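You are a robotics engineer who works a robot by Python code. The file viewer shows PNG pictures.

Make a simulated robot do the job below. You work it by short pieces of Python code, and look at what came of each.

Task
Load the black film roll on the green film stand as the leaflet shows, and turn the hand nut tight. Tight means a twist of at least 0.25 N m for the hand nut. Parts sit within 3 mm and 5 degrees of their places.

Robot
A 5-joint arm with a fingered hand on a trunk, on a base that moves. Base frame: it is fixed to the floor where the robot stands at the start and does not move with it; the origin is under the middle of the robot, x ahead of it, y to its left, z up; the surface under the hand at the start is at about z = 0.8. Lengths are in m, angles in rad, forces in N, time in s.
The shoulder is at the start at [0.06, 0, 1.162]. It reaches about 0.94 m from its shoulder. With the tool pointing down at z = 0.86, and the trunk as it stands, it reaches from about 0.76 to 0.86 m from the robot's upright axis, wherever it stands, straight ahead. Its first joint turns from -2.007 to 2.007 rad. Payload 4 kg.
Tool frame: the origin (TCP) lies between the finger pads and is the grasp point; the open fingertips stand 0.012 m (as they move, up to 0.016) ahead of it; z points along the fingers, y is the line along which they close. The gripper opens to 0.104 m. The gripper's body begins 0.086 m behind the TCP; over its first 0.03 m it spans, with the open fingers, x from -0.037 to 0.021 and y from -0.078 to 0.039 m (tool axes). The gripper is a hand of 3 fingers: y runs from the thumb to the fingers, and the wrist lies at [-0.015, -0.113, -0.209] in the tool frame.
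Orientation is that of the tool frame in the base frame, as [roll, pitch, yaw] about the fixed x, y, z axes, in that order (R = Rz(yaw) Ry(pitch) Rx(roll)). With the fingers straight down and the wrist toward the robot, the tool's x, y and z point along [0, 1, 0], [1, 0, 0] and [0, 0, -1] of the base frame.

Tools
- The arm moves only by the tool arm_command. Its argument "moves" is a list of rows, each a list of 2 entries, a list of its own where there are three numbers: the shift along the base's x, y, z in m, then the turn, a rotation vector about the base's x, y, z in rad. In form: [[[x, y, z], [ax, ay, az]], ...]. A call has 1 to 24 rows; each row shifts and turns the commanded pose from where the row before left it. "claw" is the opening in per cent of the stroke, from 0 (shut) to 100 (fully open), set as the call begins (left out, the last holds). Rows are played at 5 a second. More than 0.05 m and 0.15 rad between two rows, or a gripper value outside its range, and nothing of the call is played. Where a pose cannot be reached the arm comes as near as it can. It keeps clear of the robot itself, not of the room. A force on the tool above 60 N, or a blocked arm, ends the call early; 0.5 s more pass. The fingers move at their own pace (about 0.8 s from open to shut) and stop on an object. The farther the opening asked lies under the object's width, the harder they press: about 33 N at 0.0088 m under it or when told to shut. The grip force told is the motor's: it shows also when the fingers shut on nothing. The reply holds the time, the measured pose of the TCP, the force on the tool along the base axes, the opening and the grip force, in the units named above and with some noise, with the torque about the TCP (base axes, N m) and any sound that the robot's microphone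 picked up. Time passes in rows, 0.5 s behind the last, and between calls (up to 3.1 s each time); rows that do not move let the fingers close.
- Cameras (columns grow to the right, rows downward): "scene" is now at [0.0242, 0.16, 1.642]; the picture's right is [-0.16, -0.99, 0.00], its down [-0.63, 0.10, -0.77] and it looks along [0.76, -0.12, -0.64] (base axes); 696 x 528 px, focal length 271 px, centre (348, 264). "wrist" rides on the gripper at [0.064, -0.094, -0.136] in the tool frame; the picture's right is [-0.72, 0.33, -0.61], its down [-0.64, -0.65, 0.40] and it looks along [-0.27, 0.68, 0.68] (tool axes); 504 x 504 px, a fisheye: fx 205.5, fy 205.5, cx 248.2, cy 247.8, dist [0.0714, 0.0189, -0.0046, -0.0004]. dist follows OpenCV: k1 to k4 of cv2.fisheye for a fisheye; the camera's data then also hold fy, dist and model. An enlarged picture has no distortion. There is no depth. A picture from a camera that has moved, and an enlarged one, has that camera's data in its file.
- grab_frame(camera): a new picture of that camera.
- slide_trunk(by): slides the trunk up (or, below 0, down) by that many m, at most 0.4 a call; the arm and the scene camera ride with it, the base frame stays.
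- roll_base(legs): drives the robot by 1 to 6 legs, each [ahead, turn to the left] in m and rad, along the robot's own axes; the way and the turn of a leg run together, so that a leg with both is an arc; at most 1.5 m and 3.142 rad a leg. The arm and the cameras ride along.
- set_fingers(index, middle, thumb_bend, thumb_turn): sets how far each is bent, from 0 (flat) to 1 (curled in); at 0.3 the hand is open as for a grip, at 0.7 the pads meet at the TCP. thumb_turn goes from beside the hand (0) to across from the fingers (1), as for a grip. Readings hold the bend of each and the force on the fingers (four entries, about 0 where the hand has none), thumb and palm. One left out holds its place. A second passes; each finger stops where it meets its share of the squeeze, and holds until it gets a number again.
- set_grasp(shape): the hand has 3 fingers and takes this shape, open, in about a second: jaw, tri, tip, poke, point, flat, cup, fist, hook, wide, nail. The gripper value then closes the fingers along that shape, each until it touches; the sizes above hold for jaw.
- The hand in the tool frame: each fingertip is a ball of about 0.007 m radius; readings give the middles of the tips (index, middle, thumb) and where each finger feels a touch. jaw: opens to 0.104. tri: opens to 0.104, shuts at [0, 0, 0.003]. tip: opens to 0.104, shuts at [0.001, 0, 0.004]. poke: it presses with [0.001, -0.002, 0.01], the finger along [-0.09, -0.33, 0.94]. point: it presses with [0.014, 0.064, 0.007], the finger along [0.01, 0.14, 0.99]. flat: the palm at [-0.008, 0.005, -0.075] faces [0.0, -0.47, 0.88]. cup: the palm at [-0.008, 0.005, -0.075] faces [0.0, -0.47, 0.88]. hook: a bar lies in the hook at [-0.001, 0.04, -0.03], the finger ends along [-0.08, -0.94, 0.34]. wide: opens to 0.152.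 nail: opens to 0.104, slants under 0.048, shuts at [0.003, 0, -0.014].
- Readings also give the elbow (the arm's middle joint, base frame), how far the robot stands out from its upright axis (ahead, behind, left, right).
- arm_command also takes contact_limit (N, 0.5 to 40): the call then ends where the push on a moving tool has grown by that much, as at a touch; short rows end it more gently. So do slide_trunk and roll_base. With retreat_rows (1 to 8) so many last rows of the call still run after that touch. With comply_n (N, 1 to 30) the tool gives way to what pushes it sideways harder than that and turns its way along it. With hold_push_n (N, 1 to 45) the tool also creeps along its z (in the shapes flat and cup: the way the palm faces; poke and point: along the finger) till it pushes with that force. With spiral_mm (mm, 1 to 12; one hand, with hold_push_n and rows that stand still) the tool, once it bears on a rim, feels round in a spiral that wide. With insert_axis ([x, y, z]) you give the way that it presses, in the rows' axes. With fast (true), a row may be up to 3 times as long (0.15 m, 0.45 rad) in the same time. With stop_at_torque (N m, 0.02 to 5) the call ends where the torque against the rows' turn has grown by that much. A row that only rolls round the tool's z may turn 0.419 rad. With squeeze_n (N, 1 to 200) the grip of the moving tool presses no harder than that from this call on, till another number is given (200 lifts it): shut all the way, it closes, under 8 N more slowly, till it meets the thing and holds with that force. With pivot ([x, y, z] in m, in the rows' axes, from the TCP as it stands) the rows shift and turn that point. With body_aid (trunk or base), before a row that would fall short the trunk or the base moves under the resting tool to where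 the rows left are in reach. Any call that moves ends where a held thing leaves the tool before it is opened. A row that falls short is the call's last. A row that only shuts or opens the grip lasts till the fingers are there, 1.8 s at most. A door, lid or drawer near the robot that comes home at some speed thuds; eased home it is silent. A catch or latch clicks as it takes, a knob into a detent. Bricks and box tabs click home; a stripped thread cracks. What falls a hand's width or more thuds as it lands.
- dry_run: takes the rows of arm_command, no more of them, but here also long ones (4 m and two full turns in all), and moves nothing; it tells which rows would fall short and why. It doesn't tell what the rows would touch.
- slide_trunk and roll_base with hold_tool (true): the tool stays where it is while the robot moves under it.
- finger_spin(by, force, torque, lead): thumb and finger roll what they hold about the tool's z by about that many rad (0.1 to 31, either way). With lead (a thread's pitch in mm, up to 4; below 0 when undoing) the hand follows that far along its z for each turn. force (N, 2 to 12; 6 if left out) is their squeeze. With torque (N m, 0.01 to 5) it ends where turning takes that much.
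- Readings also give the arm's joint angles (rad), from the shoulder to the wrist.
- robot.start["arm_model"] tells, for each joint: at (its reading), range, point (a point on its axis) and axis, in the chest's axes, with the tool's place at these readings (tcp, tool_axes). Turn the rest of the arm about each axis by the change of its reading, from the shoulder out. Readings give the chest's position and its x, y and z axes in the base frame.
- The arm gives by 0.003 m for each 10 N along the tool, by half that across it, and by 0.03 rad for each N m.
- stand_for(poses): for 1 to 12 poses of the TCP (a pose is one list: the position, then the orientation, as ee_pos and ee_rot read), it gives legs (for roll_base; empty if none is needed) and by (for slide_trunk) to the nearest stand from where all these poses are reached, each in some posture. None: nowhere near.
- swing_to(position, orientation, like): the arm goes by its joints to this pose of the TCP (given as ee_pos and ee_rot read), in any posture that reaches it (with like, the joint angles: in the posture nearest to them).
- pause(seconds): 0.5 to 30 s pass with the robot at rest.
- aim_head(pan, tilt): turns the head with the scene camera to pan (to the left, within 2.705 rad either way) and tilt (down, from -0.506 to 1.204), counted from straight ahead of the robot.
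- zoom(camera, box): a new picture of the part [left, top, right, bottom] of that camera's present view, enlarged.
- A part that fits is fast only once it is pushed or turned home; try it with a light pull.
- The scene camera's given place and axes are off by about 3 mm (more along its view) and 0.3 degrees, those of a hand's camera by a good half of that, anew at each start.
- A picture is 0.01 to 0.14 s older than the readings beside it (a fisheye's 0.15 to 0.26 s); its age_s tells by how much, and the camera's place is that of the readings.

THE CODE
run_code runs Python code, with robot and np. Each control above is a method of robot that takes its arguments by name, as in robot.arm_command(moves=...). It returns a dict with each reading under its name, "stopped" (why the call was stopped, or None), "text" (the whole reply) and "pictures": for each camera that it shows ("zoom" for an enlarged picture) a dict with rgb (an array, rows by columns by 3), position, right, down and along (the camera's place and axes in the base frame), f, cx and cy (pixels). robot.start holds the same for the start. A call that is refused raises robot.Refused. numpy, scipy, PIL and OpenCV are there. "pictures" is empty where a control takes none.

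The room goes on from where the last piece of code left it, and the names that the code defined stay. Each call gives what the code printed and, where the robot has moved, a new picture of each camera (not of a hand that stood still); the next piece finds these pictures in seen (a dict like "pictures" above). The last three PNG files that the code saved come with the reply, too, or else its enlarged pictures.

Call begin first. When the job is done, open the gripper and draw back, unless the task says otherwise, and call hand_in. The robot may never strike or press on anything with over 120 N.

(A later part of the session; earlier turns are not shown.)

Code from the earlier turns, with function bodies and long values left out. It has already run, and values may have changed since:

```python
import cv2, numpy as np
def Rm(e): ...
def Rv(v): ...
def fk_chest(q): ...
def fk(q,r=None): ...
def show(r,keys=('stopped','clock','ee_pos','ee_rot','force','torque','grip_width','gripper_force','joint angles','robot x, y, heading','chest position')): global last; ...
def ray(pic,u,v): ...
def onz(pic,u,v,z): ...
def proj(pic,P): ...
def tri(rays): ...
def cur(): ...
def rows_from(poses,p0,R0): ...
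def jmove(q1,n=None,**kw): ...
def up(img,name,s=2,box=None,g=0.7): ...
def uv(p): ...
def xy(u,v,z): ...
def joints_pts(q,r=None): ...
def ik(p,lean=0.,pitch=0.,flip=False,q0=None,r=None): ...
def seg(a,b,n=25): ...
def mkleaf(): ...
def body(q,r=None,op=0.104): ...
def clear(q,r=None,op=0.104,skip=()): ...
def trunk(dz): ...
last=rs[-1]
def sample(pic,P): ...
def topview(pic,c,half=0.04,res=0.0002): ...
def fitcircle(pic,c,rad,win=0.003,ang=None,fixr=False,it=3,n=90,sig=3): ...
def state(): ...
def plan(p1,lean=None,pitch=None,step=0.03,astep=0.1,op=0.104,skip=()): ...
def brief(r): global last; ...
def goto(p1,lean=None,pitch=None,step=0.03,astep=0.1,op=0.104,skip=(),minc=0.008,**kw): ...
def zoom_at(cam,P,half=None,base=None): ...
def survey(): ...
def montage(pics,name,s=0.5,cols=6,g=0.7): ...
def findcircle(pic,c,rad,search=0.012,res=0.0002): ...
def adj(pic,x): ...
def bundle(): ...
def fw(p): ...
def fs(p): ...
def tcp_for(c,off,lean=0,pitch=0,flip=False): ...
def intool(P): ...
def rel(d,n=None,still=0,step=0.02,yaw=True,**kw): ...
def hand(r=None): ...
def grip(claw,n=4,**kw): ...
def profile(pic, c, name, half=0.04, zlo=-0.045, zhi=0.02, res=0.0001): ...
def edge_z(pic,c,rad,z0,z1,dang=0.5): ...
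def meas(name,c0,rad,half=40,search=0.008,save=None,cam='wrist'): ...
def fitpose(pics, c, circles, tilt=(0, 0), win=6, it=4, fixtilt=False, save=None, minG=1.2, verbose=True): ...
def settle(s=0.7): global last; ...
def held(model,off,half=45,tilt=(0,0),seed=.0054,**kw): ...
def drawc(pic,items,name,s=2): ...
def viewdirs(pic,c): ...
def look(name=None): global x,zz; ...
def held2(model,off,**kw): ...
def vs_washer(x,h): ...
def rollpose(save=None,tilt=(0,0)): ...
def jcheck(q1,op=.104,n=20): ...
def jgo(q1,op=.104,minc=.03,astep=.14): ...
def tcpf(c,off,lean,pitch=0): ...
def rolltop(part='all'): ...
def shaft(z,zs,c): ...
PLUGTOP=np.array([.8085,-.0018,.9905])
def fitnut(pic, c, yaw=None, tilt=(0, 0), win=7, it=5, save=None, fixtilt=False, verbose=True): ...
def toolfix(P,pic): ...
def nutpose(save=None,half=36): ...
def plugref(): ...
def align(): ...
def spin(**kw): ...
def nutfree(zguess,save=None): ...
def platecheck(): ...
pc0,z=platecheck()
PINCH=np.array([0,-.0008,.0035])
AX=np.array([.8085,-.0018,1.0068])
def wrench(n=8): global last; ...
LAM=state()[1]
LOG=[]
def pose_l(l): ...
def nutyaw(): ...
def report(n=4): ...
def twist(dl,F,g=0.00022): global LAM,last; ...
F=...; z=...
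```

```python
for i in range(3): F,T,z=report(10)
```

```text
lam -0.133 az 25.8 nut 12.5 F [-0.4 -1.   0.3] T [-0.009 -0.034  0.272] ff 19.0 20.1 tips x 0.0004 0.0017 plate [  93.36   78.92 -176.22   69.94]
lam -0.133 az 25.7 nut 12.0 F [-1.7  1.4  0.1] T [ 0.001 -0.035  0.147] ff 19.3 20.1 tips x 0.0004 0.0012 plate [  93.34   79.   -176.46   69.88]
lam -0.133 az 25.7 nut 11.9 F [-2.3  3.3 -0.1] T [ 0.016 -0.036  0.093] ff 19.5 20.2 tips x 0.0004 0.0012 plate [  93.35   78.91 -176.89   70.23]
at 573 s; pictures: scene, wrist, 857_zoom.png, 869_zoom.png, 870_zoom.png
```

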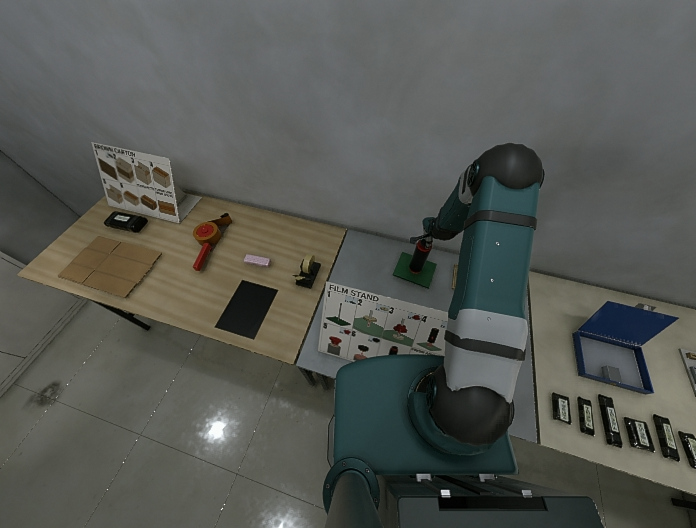

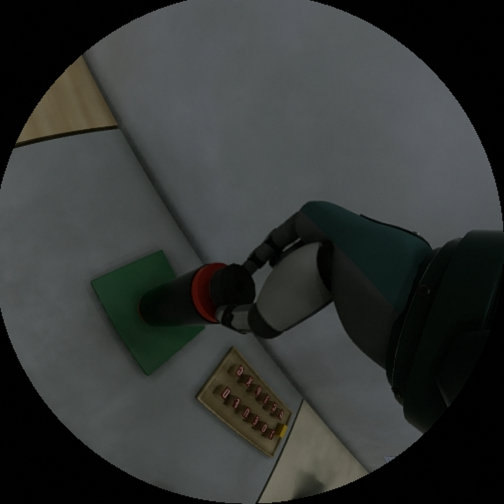

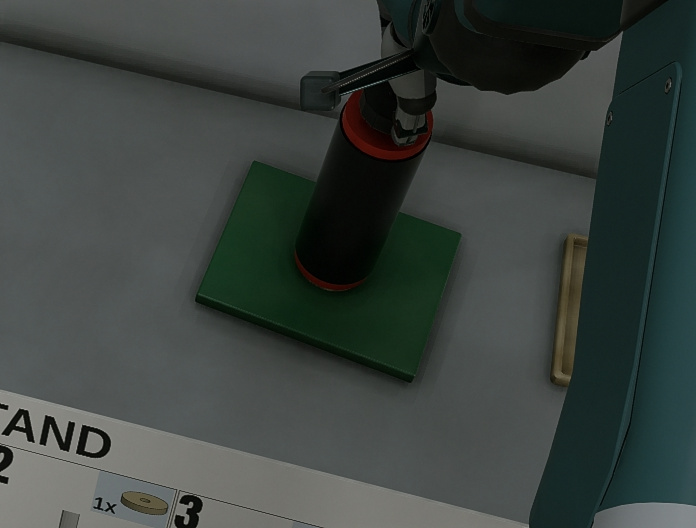

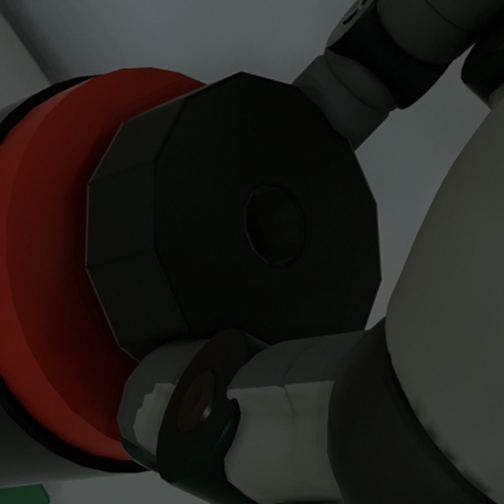

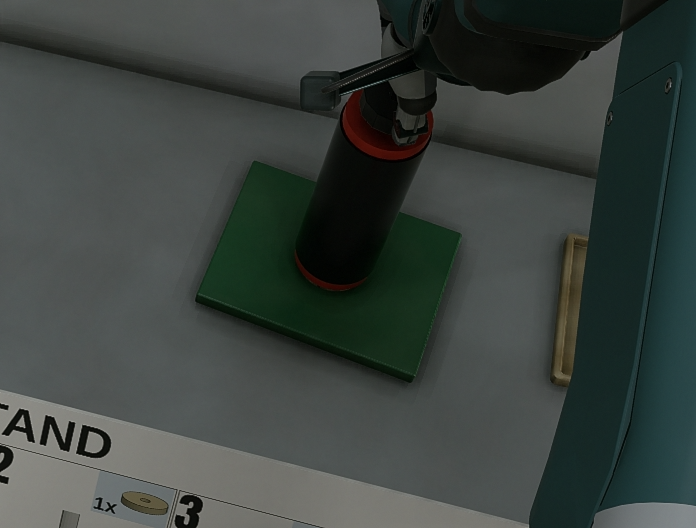

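```python
for i in range(7):
    r=twist(0.025,F,g=0.00012); print('   right after',r['clock'],r['torque'],r['force']); F,T,z=report(2)
    if r['stopped'] or np.hypot(*F[:2])>5.5 or min(T[2],r['torque'][2])>0.40 or max(T[2],r['torque'][2])>0.47: break
up(z['rgb'],'a.png',1.6,g=.5); hand()
```

```text
right after 573.5 [0.02, -0.06, 0.06] [-1.9, 2.2, 0.5]
lam -0.108 az 23.6 nut 11.9 F [-2.2  2.7 -0. ] T [ 0.04  -0.09   0.055] ff 19.1 19.7 tips x 0.0027 0.001 plate [  93.34   78.88 -176.77   70.08]
   right after 575.3 [0.02, -0.1, 0.11] [1.0, 2.0, 1.2]
lam -0.083 az 21.8 nut 11.9 F [1.  1.2 2.6] T [ 0.04 -0.11  0.14] ff 20.9 19.4 tips x 0.0021 0.0001 plate [  93.29   78.91 -176.65   70.06]
   right after 577.4 [-0.01, -0.1, 0.2] [0.8, -1.6, 0.2]
lam -0.058 az 19.9 nut 10.9 F [ 0.9 -3.   0.5] T [ 0.01 -0.08  0.3 ] ff 20.7 21.2 tips x -0.0006 0.0 plate [  93.37   79.2  -176.73   69.95]
   right after 579.4 [-0.02, -0.1, 0.41] [1.7, -1.5, -0.5]
lam -0.033 az 17.9 nut 7.6 F [ 1.3 -1.7  0.1] T [ 0.    -0.08   0.415] ff 20.6 20.1 tips x -0.0005 0.0 plate [  93.31   78.9  -176.23   69.82]
{'shape': 'tip', 'bend': [0.57, 1.0, 0.58, 1.0], 'finger forces': [20.6, 0.1, 0.0, 0.0, 20.1, 0.0], 'fingertips': [[-0.0005, 0.0223, 0.0038], [-0.008, -0.0021, -0.0585], [0.0, -0.0273, 0.0033]], 'touch': [[-0.0017, 0.0188, 0.0042], None, [0.0006, -0.0221, 0.0035]]}
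at 580 s; pictures: scene, wrist, a.png
```

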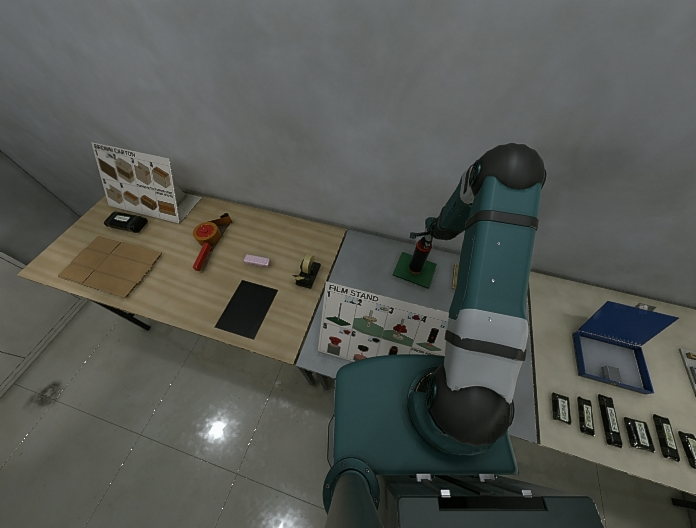

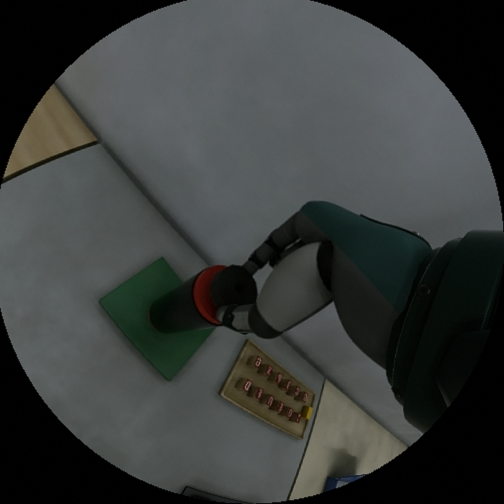

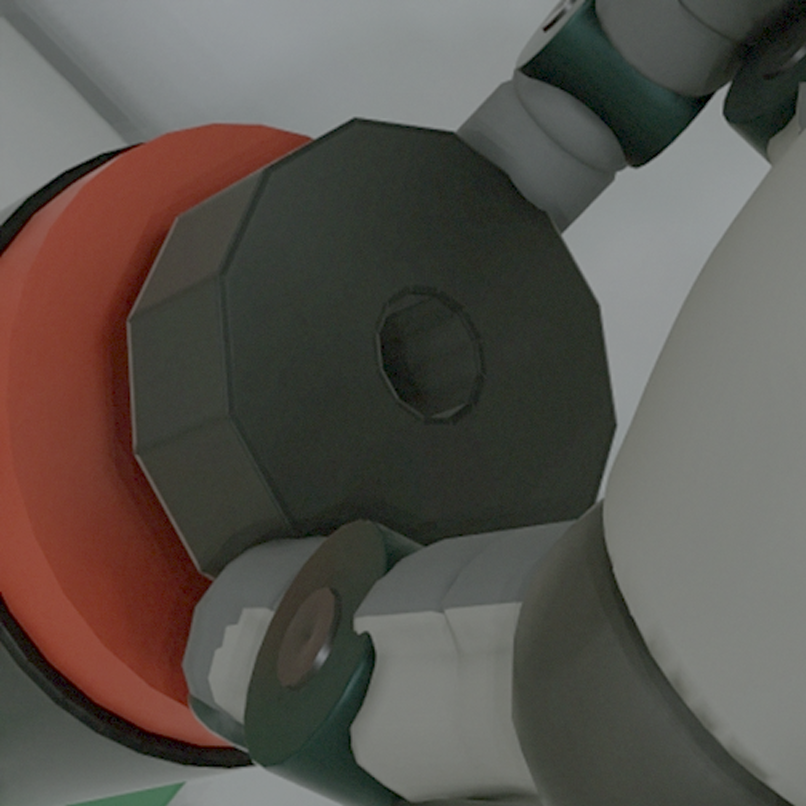

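```python
for i in range(4):
    r=twist(0.025,F,g=0.00012); print('   right after',r['clock'],r['torque'],r['force']); F,T,z=report(2)
    if r['stopped'] or np.hypot(*F[:2])>5.5 or max(T[2],r['torque'][2])>0.5 or abs(platecheck()[0][0]-pc0[0])>0.7: break
up(z['rgb'],'a.png',1.6,g=.5); hand()
```

```text
right after 581.3 [0.01, -0.1, 0.43] [1.1, -1.4, -0.4]
lam -0.008 az 15.8 nut 5.9 F [ 0.7 -1.6  0.3] T [ 0.   -0.08  0.39] ff 20.9 20.6 tips x -0.0005 0.0 plate [  93.34   78.95 -176.51   69.77]
   right after 583.2 [-0.02, -0.11, 0.48] [-0.8, -2.4, 0.0]
lam 0.017 az 13.9 nut 4.3 F [-0.4 -1.1  0. ] T [-0.03 -0.09  0.39] ff 20.5 20.8 tips x -0.0008 0.0 plate [  93.37   79.01 -176.86   69.95]
   right after 585.8 [-0.01, -0.06, 0.37] [-0.2, 1.4, 0.0]
lam 0.042 az 11.4 nut 2.8 F [-1.3 -1.4  0.2] T [-0.04  -0.045  0.17 ] ff 15.5 19.7 tips x -0.0008 0.0031 plate [  93.29   79.05 -176.72   69.89]
   right after 588.4 [0.0, -0.07, 0.07] [-0.3, -2.0, 0.3]
lam 0.067 az 9.2 nut 2.9 F [-1.6 -3.1  0.1] T [-0.035 -0.075  0.065] ff 17.2 20.0 tips x -0.0002 0.0011 plate [  93.34   78.98 -176.86   70.15]
{'shape': 'tip', 'bend': [0.58, 1.0, 0.55, 1.0], 'finger forces': [17.2, 0.1, 0.0, 0.0, 20.0, 0.0], 'fingertips': [[-0.0002, 0.022, 0.0037], [-0.008, -0.0021, -0.0585], [0.0011, -0.026, 0.003]], 'touch': [[0.0004, 0.0189, 0.0043], None, [0.0013, -0.0221, 0.0031]]}
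at 589 s; pictures: scene, wrist, a.png
```

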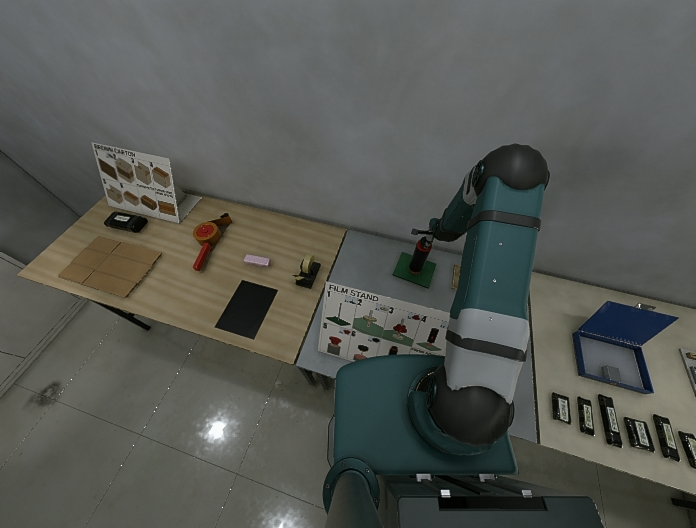

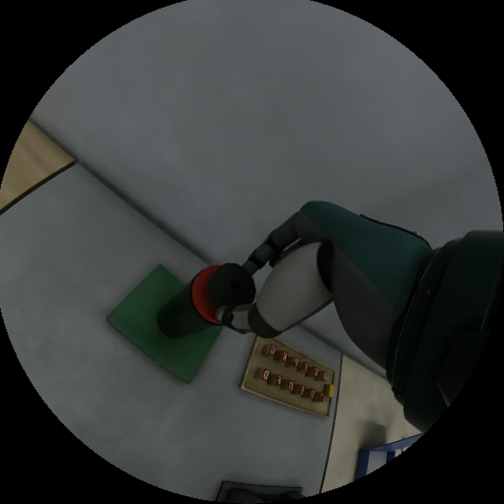

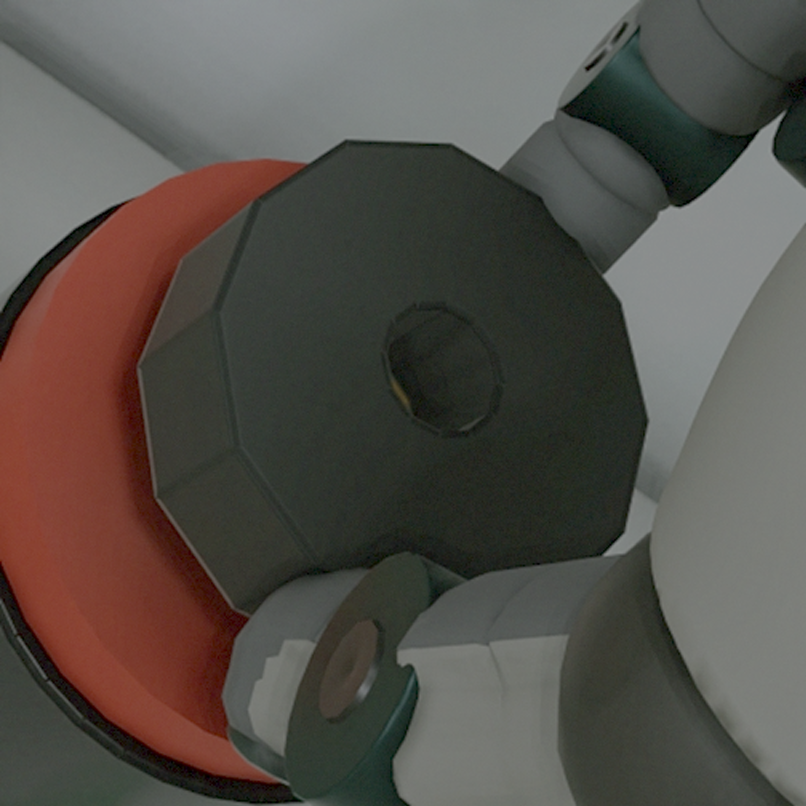

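```python
r=grip(55,n=3); print([k for k in r if k not in robot.start])
goto(tcpf(AX+[0.0005,0,0],PINCH,-0.09),-0.09,0,op=.057,step=.01,astep=.06,skip=('rod','roll')); settle()
xn=nutfree(1.014); p,R=cur(); print('y az',np.degrees(np.arctan2(R[1,1],R[0,1])),'nut vs pinch',xn[:3]-(p+R@PINCH))
grip(0,n=6,squeeze_n=7); F,T=wrench(2); print(F,T)
LAM=state()[1]; twist(0,F,g=.0003)
grip(0,n=4,squeeze_n=20); F,T,z=report(2)
for i in range(7):
    r=twist(0.02,F,g=0.00012); print('   right after',r['clock'],r['torque'],r['force']); F,T,z=report(2)
    if r['stopped'] or np.hypot(*F[:2])>5.5 or T[2]>0.31 or r['torque'][2]>0.42: break
```

```text
t 591.7 p [ 0.811  -0.0038  1.0086] lean 0.068 pitch -0.004 F [-0.2, 0.1, -0.7] T [-0.01, 0.0, -0.01] w 0.0581 gf 0.1  
{'shape': 'tip', 'bend': [0.47, 0.93, 0.48, 1.0], 'finger forces': [0.0, 0.0, 0.0, 0.0, 0.1, 0.1], 'fingertips': [[-0.0001, 0.0356, 0.0036], [-0.0091, -0.0033, -0.0467], [0.0005, -0.0371, 0.0034]]}
['mean force', "joints allow a turn about the tool's z of"]
t 593.3 p [ 0.8098 -0.0002  1.0143] lean -0.091 pitch 0.002 F [-0.7, -0.5, 0.5] T [-0.01, 0.01, 0.0] w 0.0581 gf 0.1  
nut [ 0.8073 -0.0012  1.0133 -0.0032 -0.0129] yaw 2.6 inl 113 122
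   nut top - plug top [-0.0014  0.0004  0.0231] hole [ 0.807  -0.0012  1.014 ]
y az 22.261138097452445 nut vs pinch [-0.0017 -0.0006  0.0023]
t 596.5 p [ 0.8097 -0.0003  1.0142] lean -0.091 pitch 0.004 F [2.8, 1.7, -0.1] T [0.04, 0.01, 0.01] w 0.0349 gf 7.2  
{'shape': 'tip', 'bend': [0.56, 1.0, 0.55, 1.0], 'finger forces': [8.0, 0.0, 0.0, 0.0, 5.9, 0.0], 'fingertips': [[0.0003, 0.0242, 0.0036], [-0.0093, -0.0026, -0.0575], [0.0001, -0.0276, 0.0036]], 'touch': [[0.0004, 0.0189, 0.0039], None, [0.0002, -0.0205, 0.0036]]}
[1.965 1.085 0.225] [-0.01  -0.005 -0.045]
t 599.5 p [ 0.8106 -0.0028  1.0108] lean -0.090 pitch 0.003 F [-0.4, 1.4, -0.1] T [0.0, 0.04, 0.0] w 0.0324 gf 20.3  
{'shape': 'tip', 'bend': [0.58, 1.0, 0.55, 1.0], 'finger forces': [18.3, 0.1, 0.1, 0.0, 18.4, 0.1], 'fingertips': [[-0.0007, 0.0217, 0.004], [-0.0095, -0.0032, -0.0582], [-0.0006, -0.027, 0.0033]], 'touch': [[0.0007, 0.0192, 0.0039], None, [-0.0008, -0.0221, 0.0031]]}
lam -0.091 az 22.3 nut 2.5 F [-0.8  2.1 -0.4] T [ 0.005  0.015 -0.03 ] ff 18.3 18.6 tips x -0.0007 -0.0006 plate [  93.28   78.82 -177.03   70.15]
   right after 601.4 [-0.01, -0.04, 0.03] [-0.9, 1.8, -1.1]
lam -0.071 az 20.7 nut 2.7 F [-0.5  1.   0.1] T [ 0.   -0.02  0.03] ff 18.6 18.7 tips x 0.0007 -0.0013 plate [  93.24   78.98 -176.63   69.89]
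   right after 603.2 [0.02, -0.01, 0.05] [-0.9, 0.7, 0.1]
lam -0.051 az 19.1 nut 2.8 F [-1.2  1.7  0.3] T [-0.02   0.02   0.045] ff 18.5 19.2 tips x 0.0007 -0.0011 plate [  93.25   78.92 -176.87   70.08]
   right after 604.9 [0.0, -0.03, 0.08] [-1.3, 0.5, 2.0]
lam -0.031 az 17.7 nut 2.6 F [-0.7  0.3  2.1] T [-0.015 -0.04   0.085] ff 18.0 18.8 tips x 0.001 -0.002 plate [  93.26   78.89 -176.94   69.96]
   right after 606.7 [0.02, -0.07, 0.11] [-0.6, -2.0, 1.5]
lam -0.011 az 15.9 nut 2.7 F [-0.3 -2.1  0.8] T [ 0.005 -0.05   0.175] ff 18.8 20.1 tips x 0.001 -0.0014 plate [  93.26   78.98 -176.81   70.  ]
   right after 608.6 [0.0, -0.05, 0.24] [0.2, -3.6, -0.1]
lam 0.009 az 14.4 nut 2.5 F [ 0.3 -4.7  0.4] T [-0.045 -0.09   0.265] ff 18.9 19.9 tips x 0.001 -0.0014 plate [  93.33   78.96 -176.75   70.07]
   right after 610.5 [-0.03, -0.05, 0.34] [2.3, -5.0, -0.4]
lam 0.029 az 13.1 nut 1.2 F [ 2.6 -5.  -0.3] T [-0.035 -0.05   0.325] ff 20.0 18.9 tips x 0.0001 -0.0014 plate [  93.3    78.9  -176.71   70.01]
at 611 s; pictures: scene, wrist, 972_zoom.png, 977_zoom.png, 978_zoom.png
```

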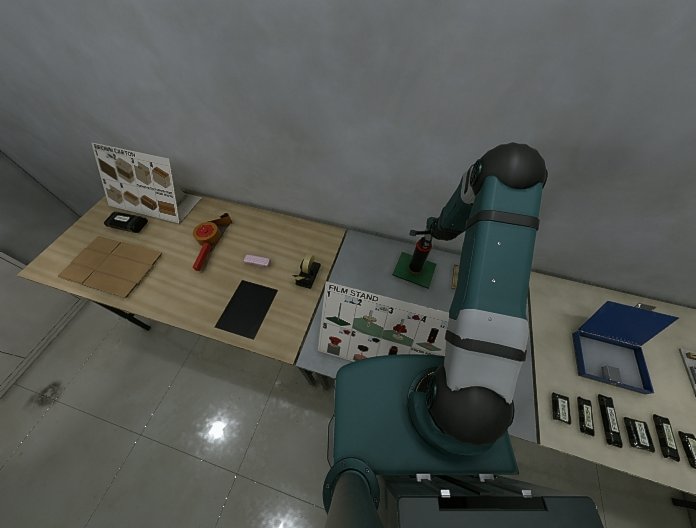

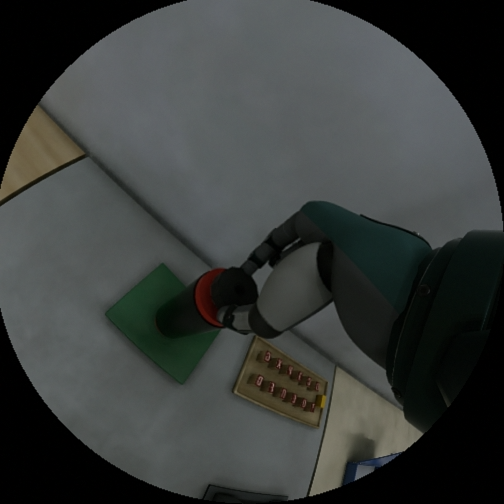

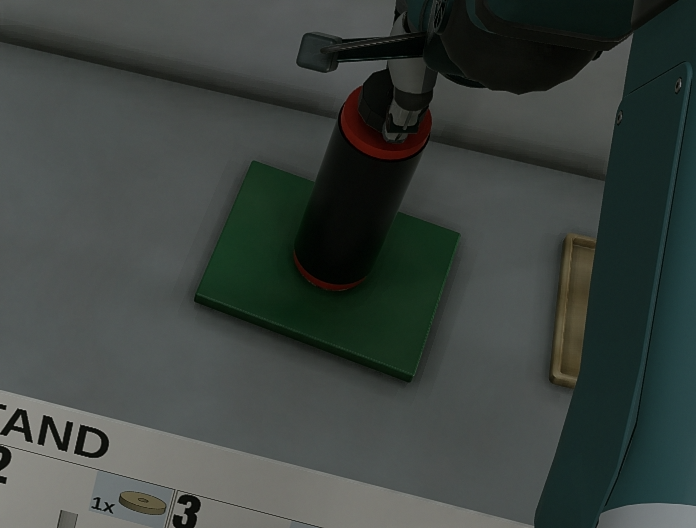

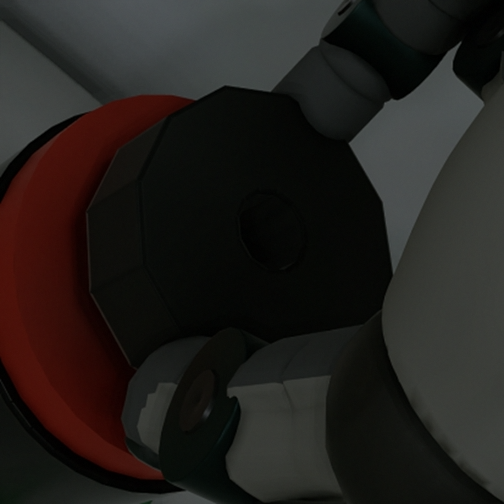

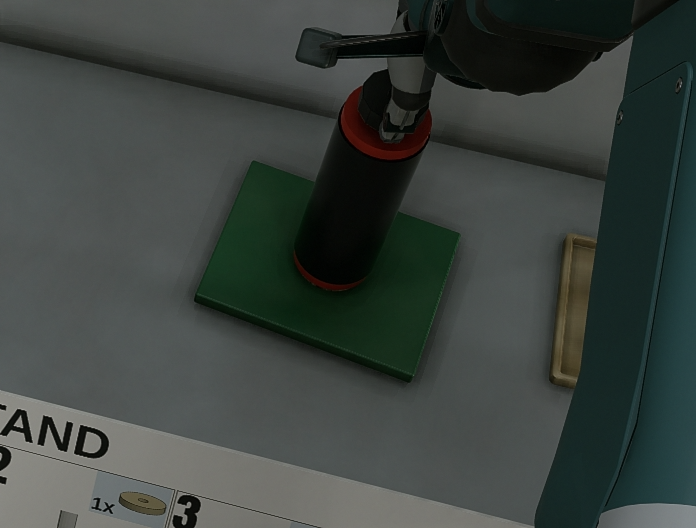

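```python
grip(60,n=3); settle(1); y,xn,z=nutyaw(); print('yaw',y,xn)
rel([0,0,0.06],step=0.015)
r=robot.set_grasp(shape='jaw'); brief(r)
goto([.76,-.12,1.08],0,0)
goto([.745,-.17,1.0],0,0)
goto([.745,-.17,0.90],0,0,step=.02); settle()
za=fw(zoom_at('wrist',[.8085,-.0018,.995],26)); zb=fw(zoom_at('wrist',[.8085,-.0018,.83],26))
montage([za,zb],'a.png',1.5,g=.5)
```

```text
t 613.5 p [0.8098 0.0008 1.0114] lean 0.025 pitch 0.002 F [-0.9, -0.1, 0.1] T [0.02, 0.02, -0.01] w 0.0644 gf 0.0  
{'shape': 'tip', 'bend': [0.45, 0.93, 0.45, 1.0], 'finger forces': [0.1, 0.0, 0.1, 0.1, 0.0, 0.1], 'fingertips': [[-0.0001, 0.0392, 0.004], [-0.0094, -0.0024, -0.0468], [-0.0001, -0.0405, 0.0029]]}
yaw 0.9845411889377189 [ 0.8072 -0.0028  1.0147  0.0025 -0.0156  0.5408]
t 615.6 p [ 0.8101 -0.0019  1.0705] lean 0.025 pitch 0.002 F [-0.7, 0.0, 0.2] T [0.0, -0.02, -0.02] w 0.0645 gf 0.1  
t 616.5 p [ 0.8103 -0.0019  1.0701] lean 0.025 pitch 0.002 F [-0.6, -0.1, -0.4] T [-0.03, 0.01, -0.04] w 0.1013 gf 0.1  
t 618.0 p [ 0.7591 -0.1186  1.0812] lean 0.004 pitch 0.001 F [0.2, 0.1, -0.5] T [0.05, 0.0, 0.01] w 0.1026 gf 0.0  
t 619.5 p [ 0.7462 -0.1701  0.9988] lean -0.001 pitch -0.003 F [0.2, 0.0, 0.6] T [0.0, -0.01, 0.0] w 0.1026 gf 0.1  
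t 620.9 p [ 0.7455 -0.1711  0.9002] lean -0.000 pitch -0.001 F [0.8, -0.4, -0.1] T [-0.02, 0.0, 0.02] w 0.1026 gf 0.1
at 622 s; pictures: scene, wrist, a.png
```

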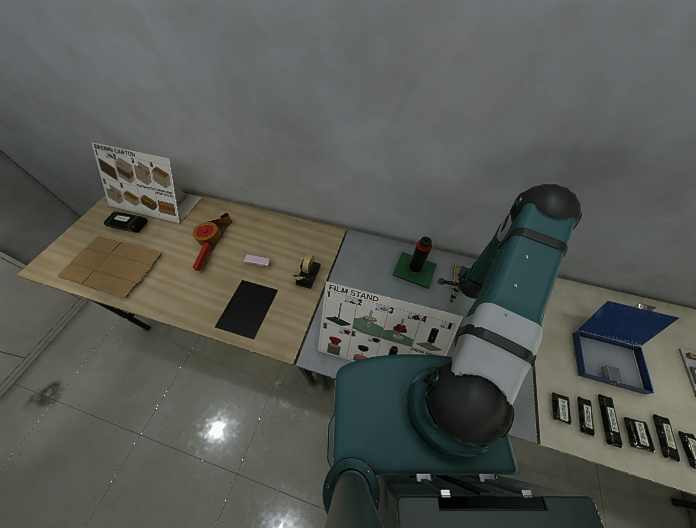

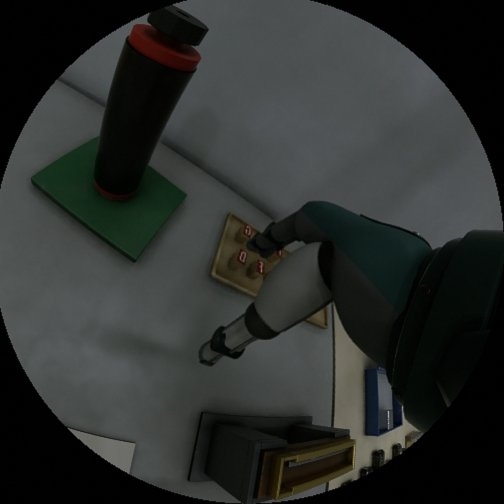

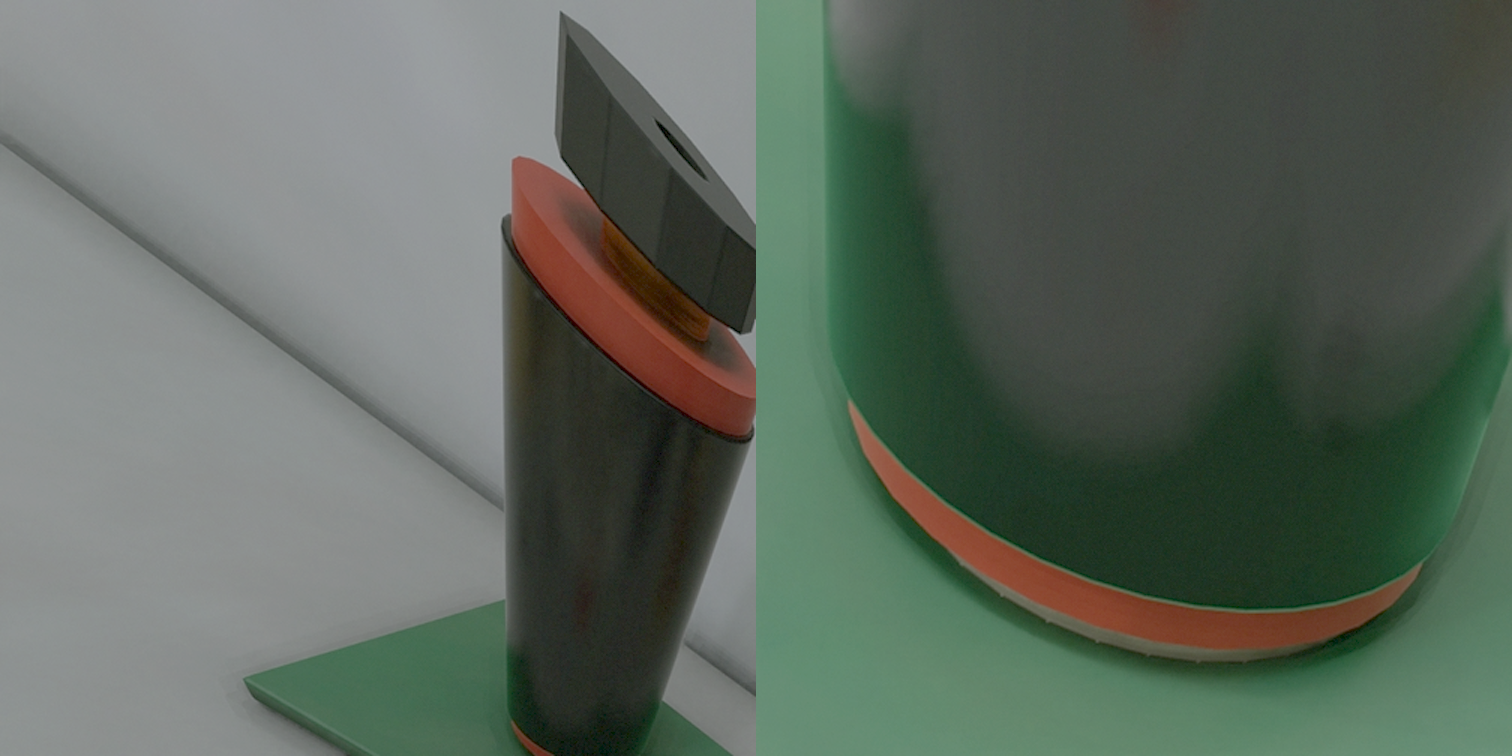

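```python
goto([.745,-.17,1.18],0,0)
goto([.68,-.33,1.22],0,0); settle(2)
zf=fs(robot.zoom(camera='scene',box=[315,220,505,364])['pictures']['zoom']); up(zf['rgb'],'a.png',1.6,g=.6)
print('plate',pc0,platecheck()[0])
print('leaflet corners predicted',proj(zf,np.array([[.4548,.2178,1.0792],[.5364,-.1905,1.0774]]))*1.6)
```

```text
t 624.1 p [ 0.746  -0.1687  1.1807] lean 0.001 pitch 0.002 F [0.1, 0.2, -0.6] T [-0.03, -0.04, 0.0] w 0.1026 gf 0.1  
t 625.8 p [ 0.6771 -0.3311  1.2171] lean -0.005 pitch 0.001 F [0.2, 0.8, -0.1] T [0.01, -0.05, -0.01] w 0.1026 gf 0.1  
plate [  93.36   78.94 -176.57   69.96] [  93.27   78.87 -176.55   69.78]
leaflet corners predicted [[ 62.7301 363.7591]
 [868.1275 576.7664]]
at 628 s; pictures: scene, wrist, a.png
```

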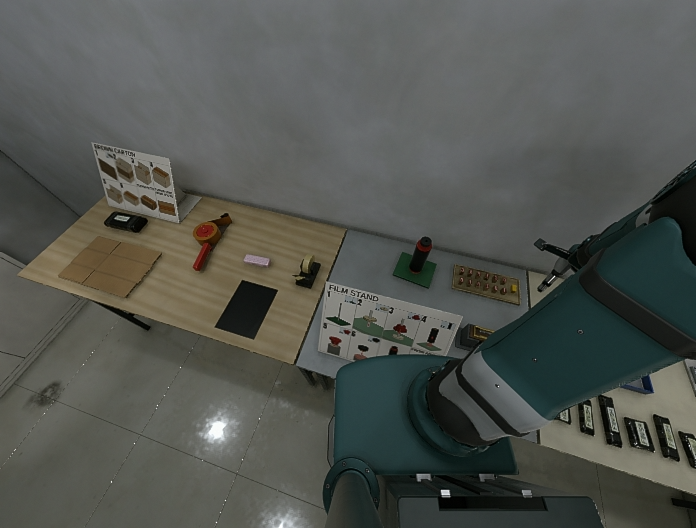

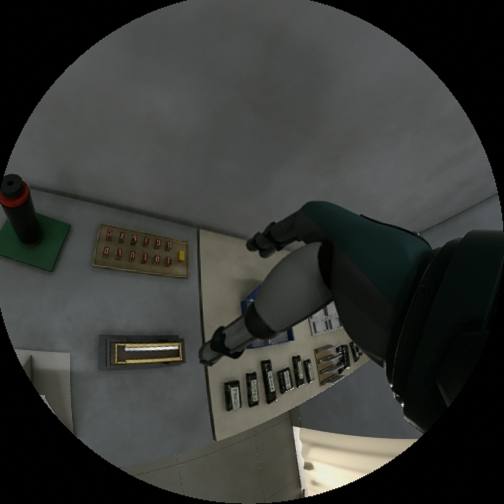

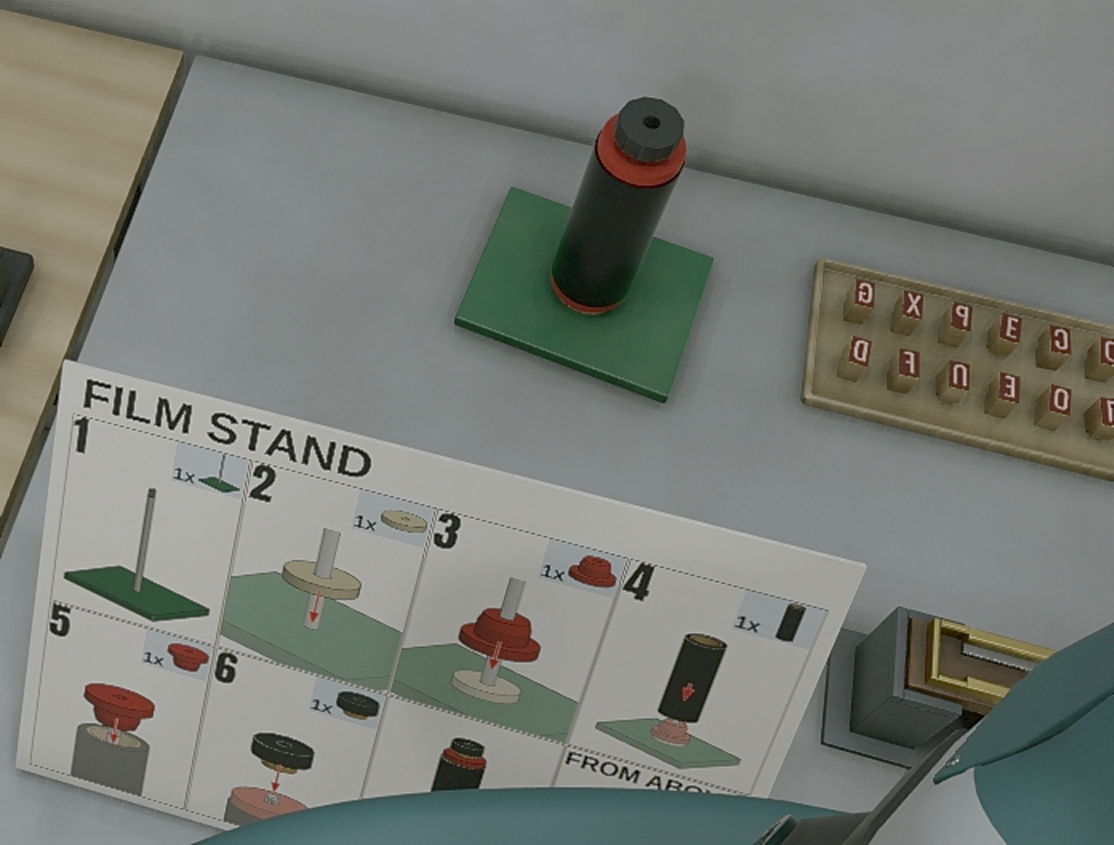

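Request:
hand_in()

```text
Handed in.
```

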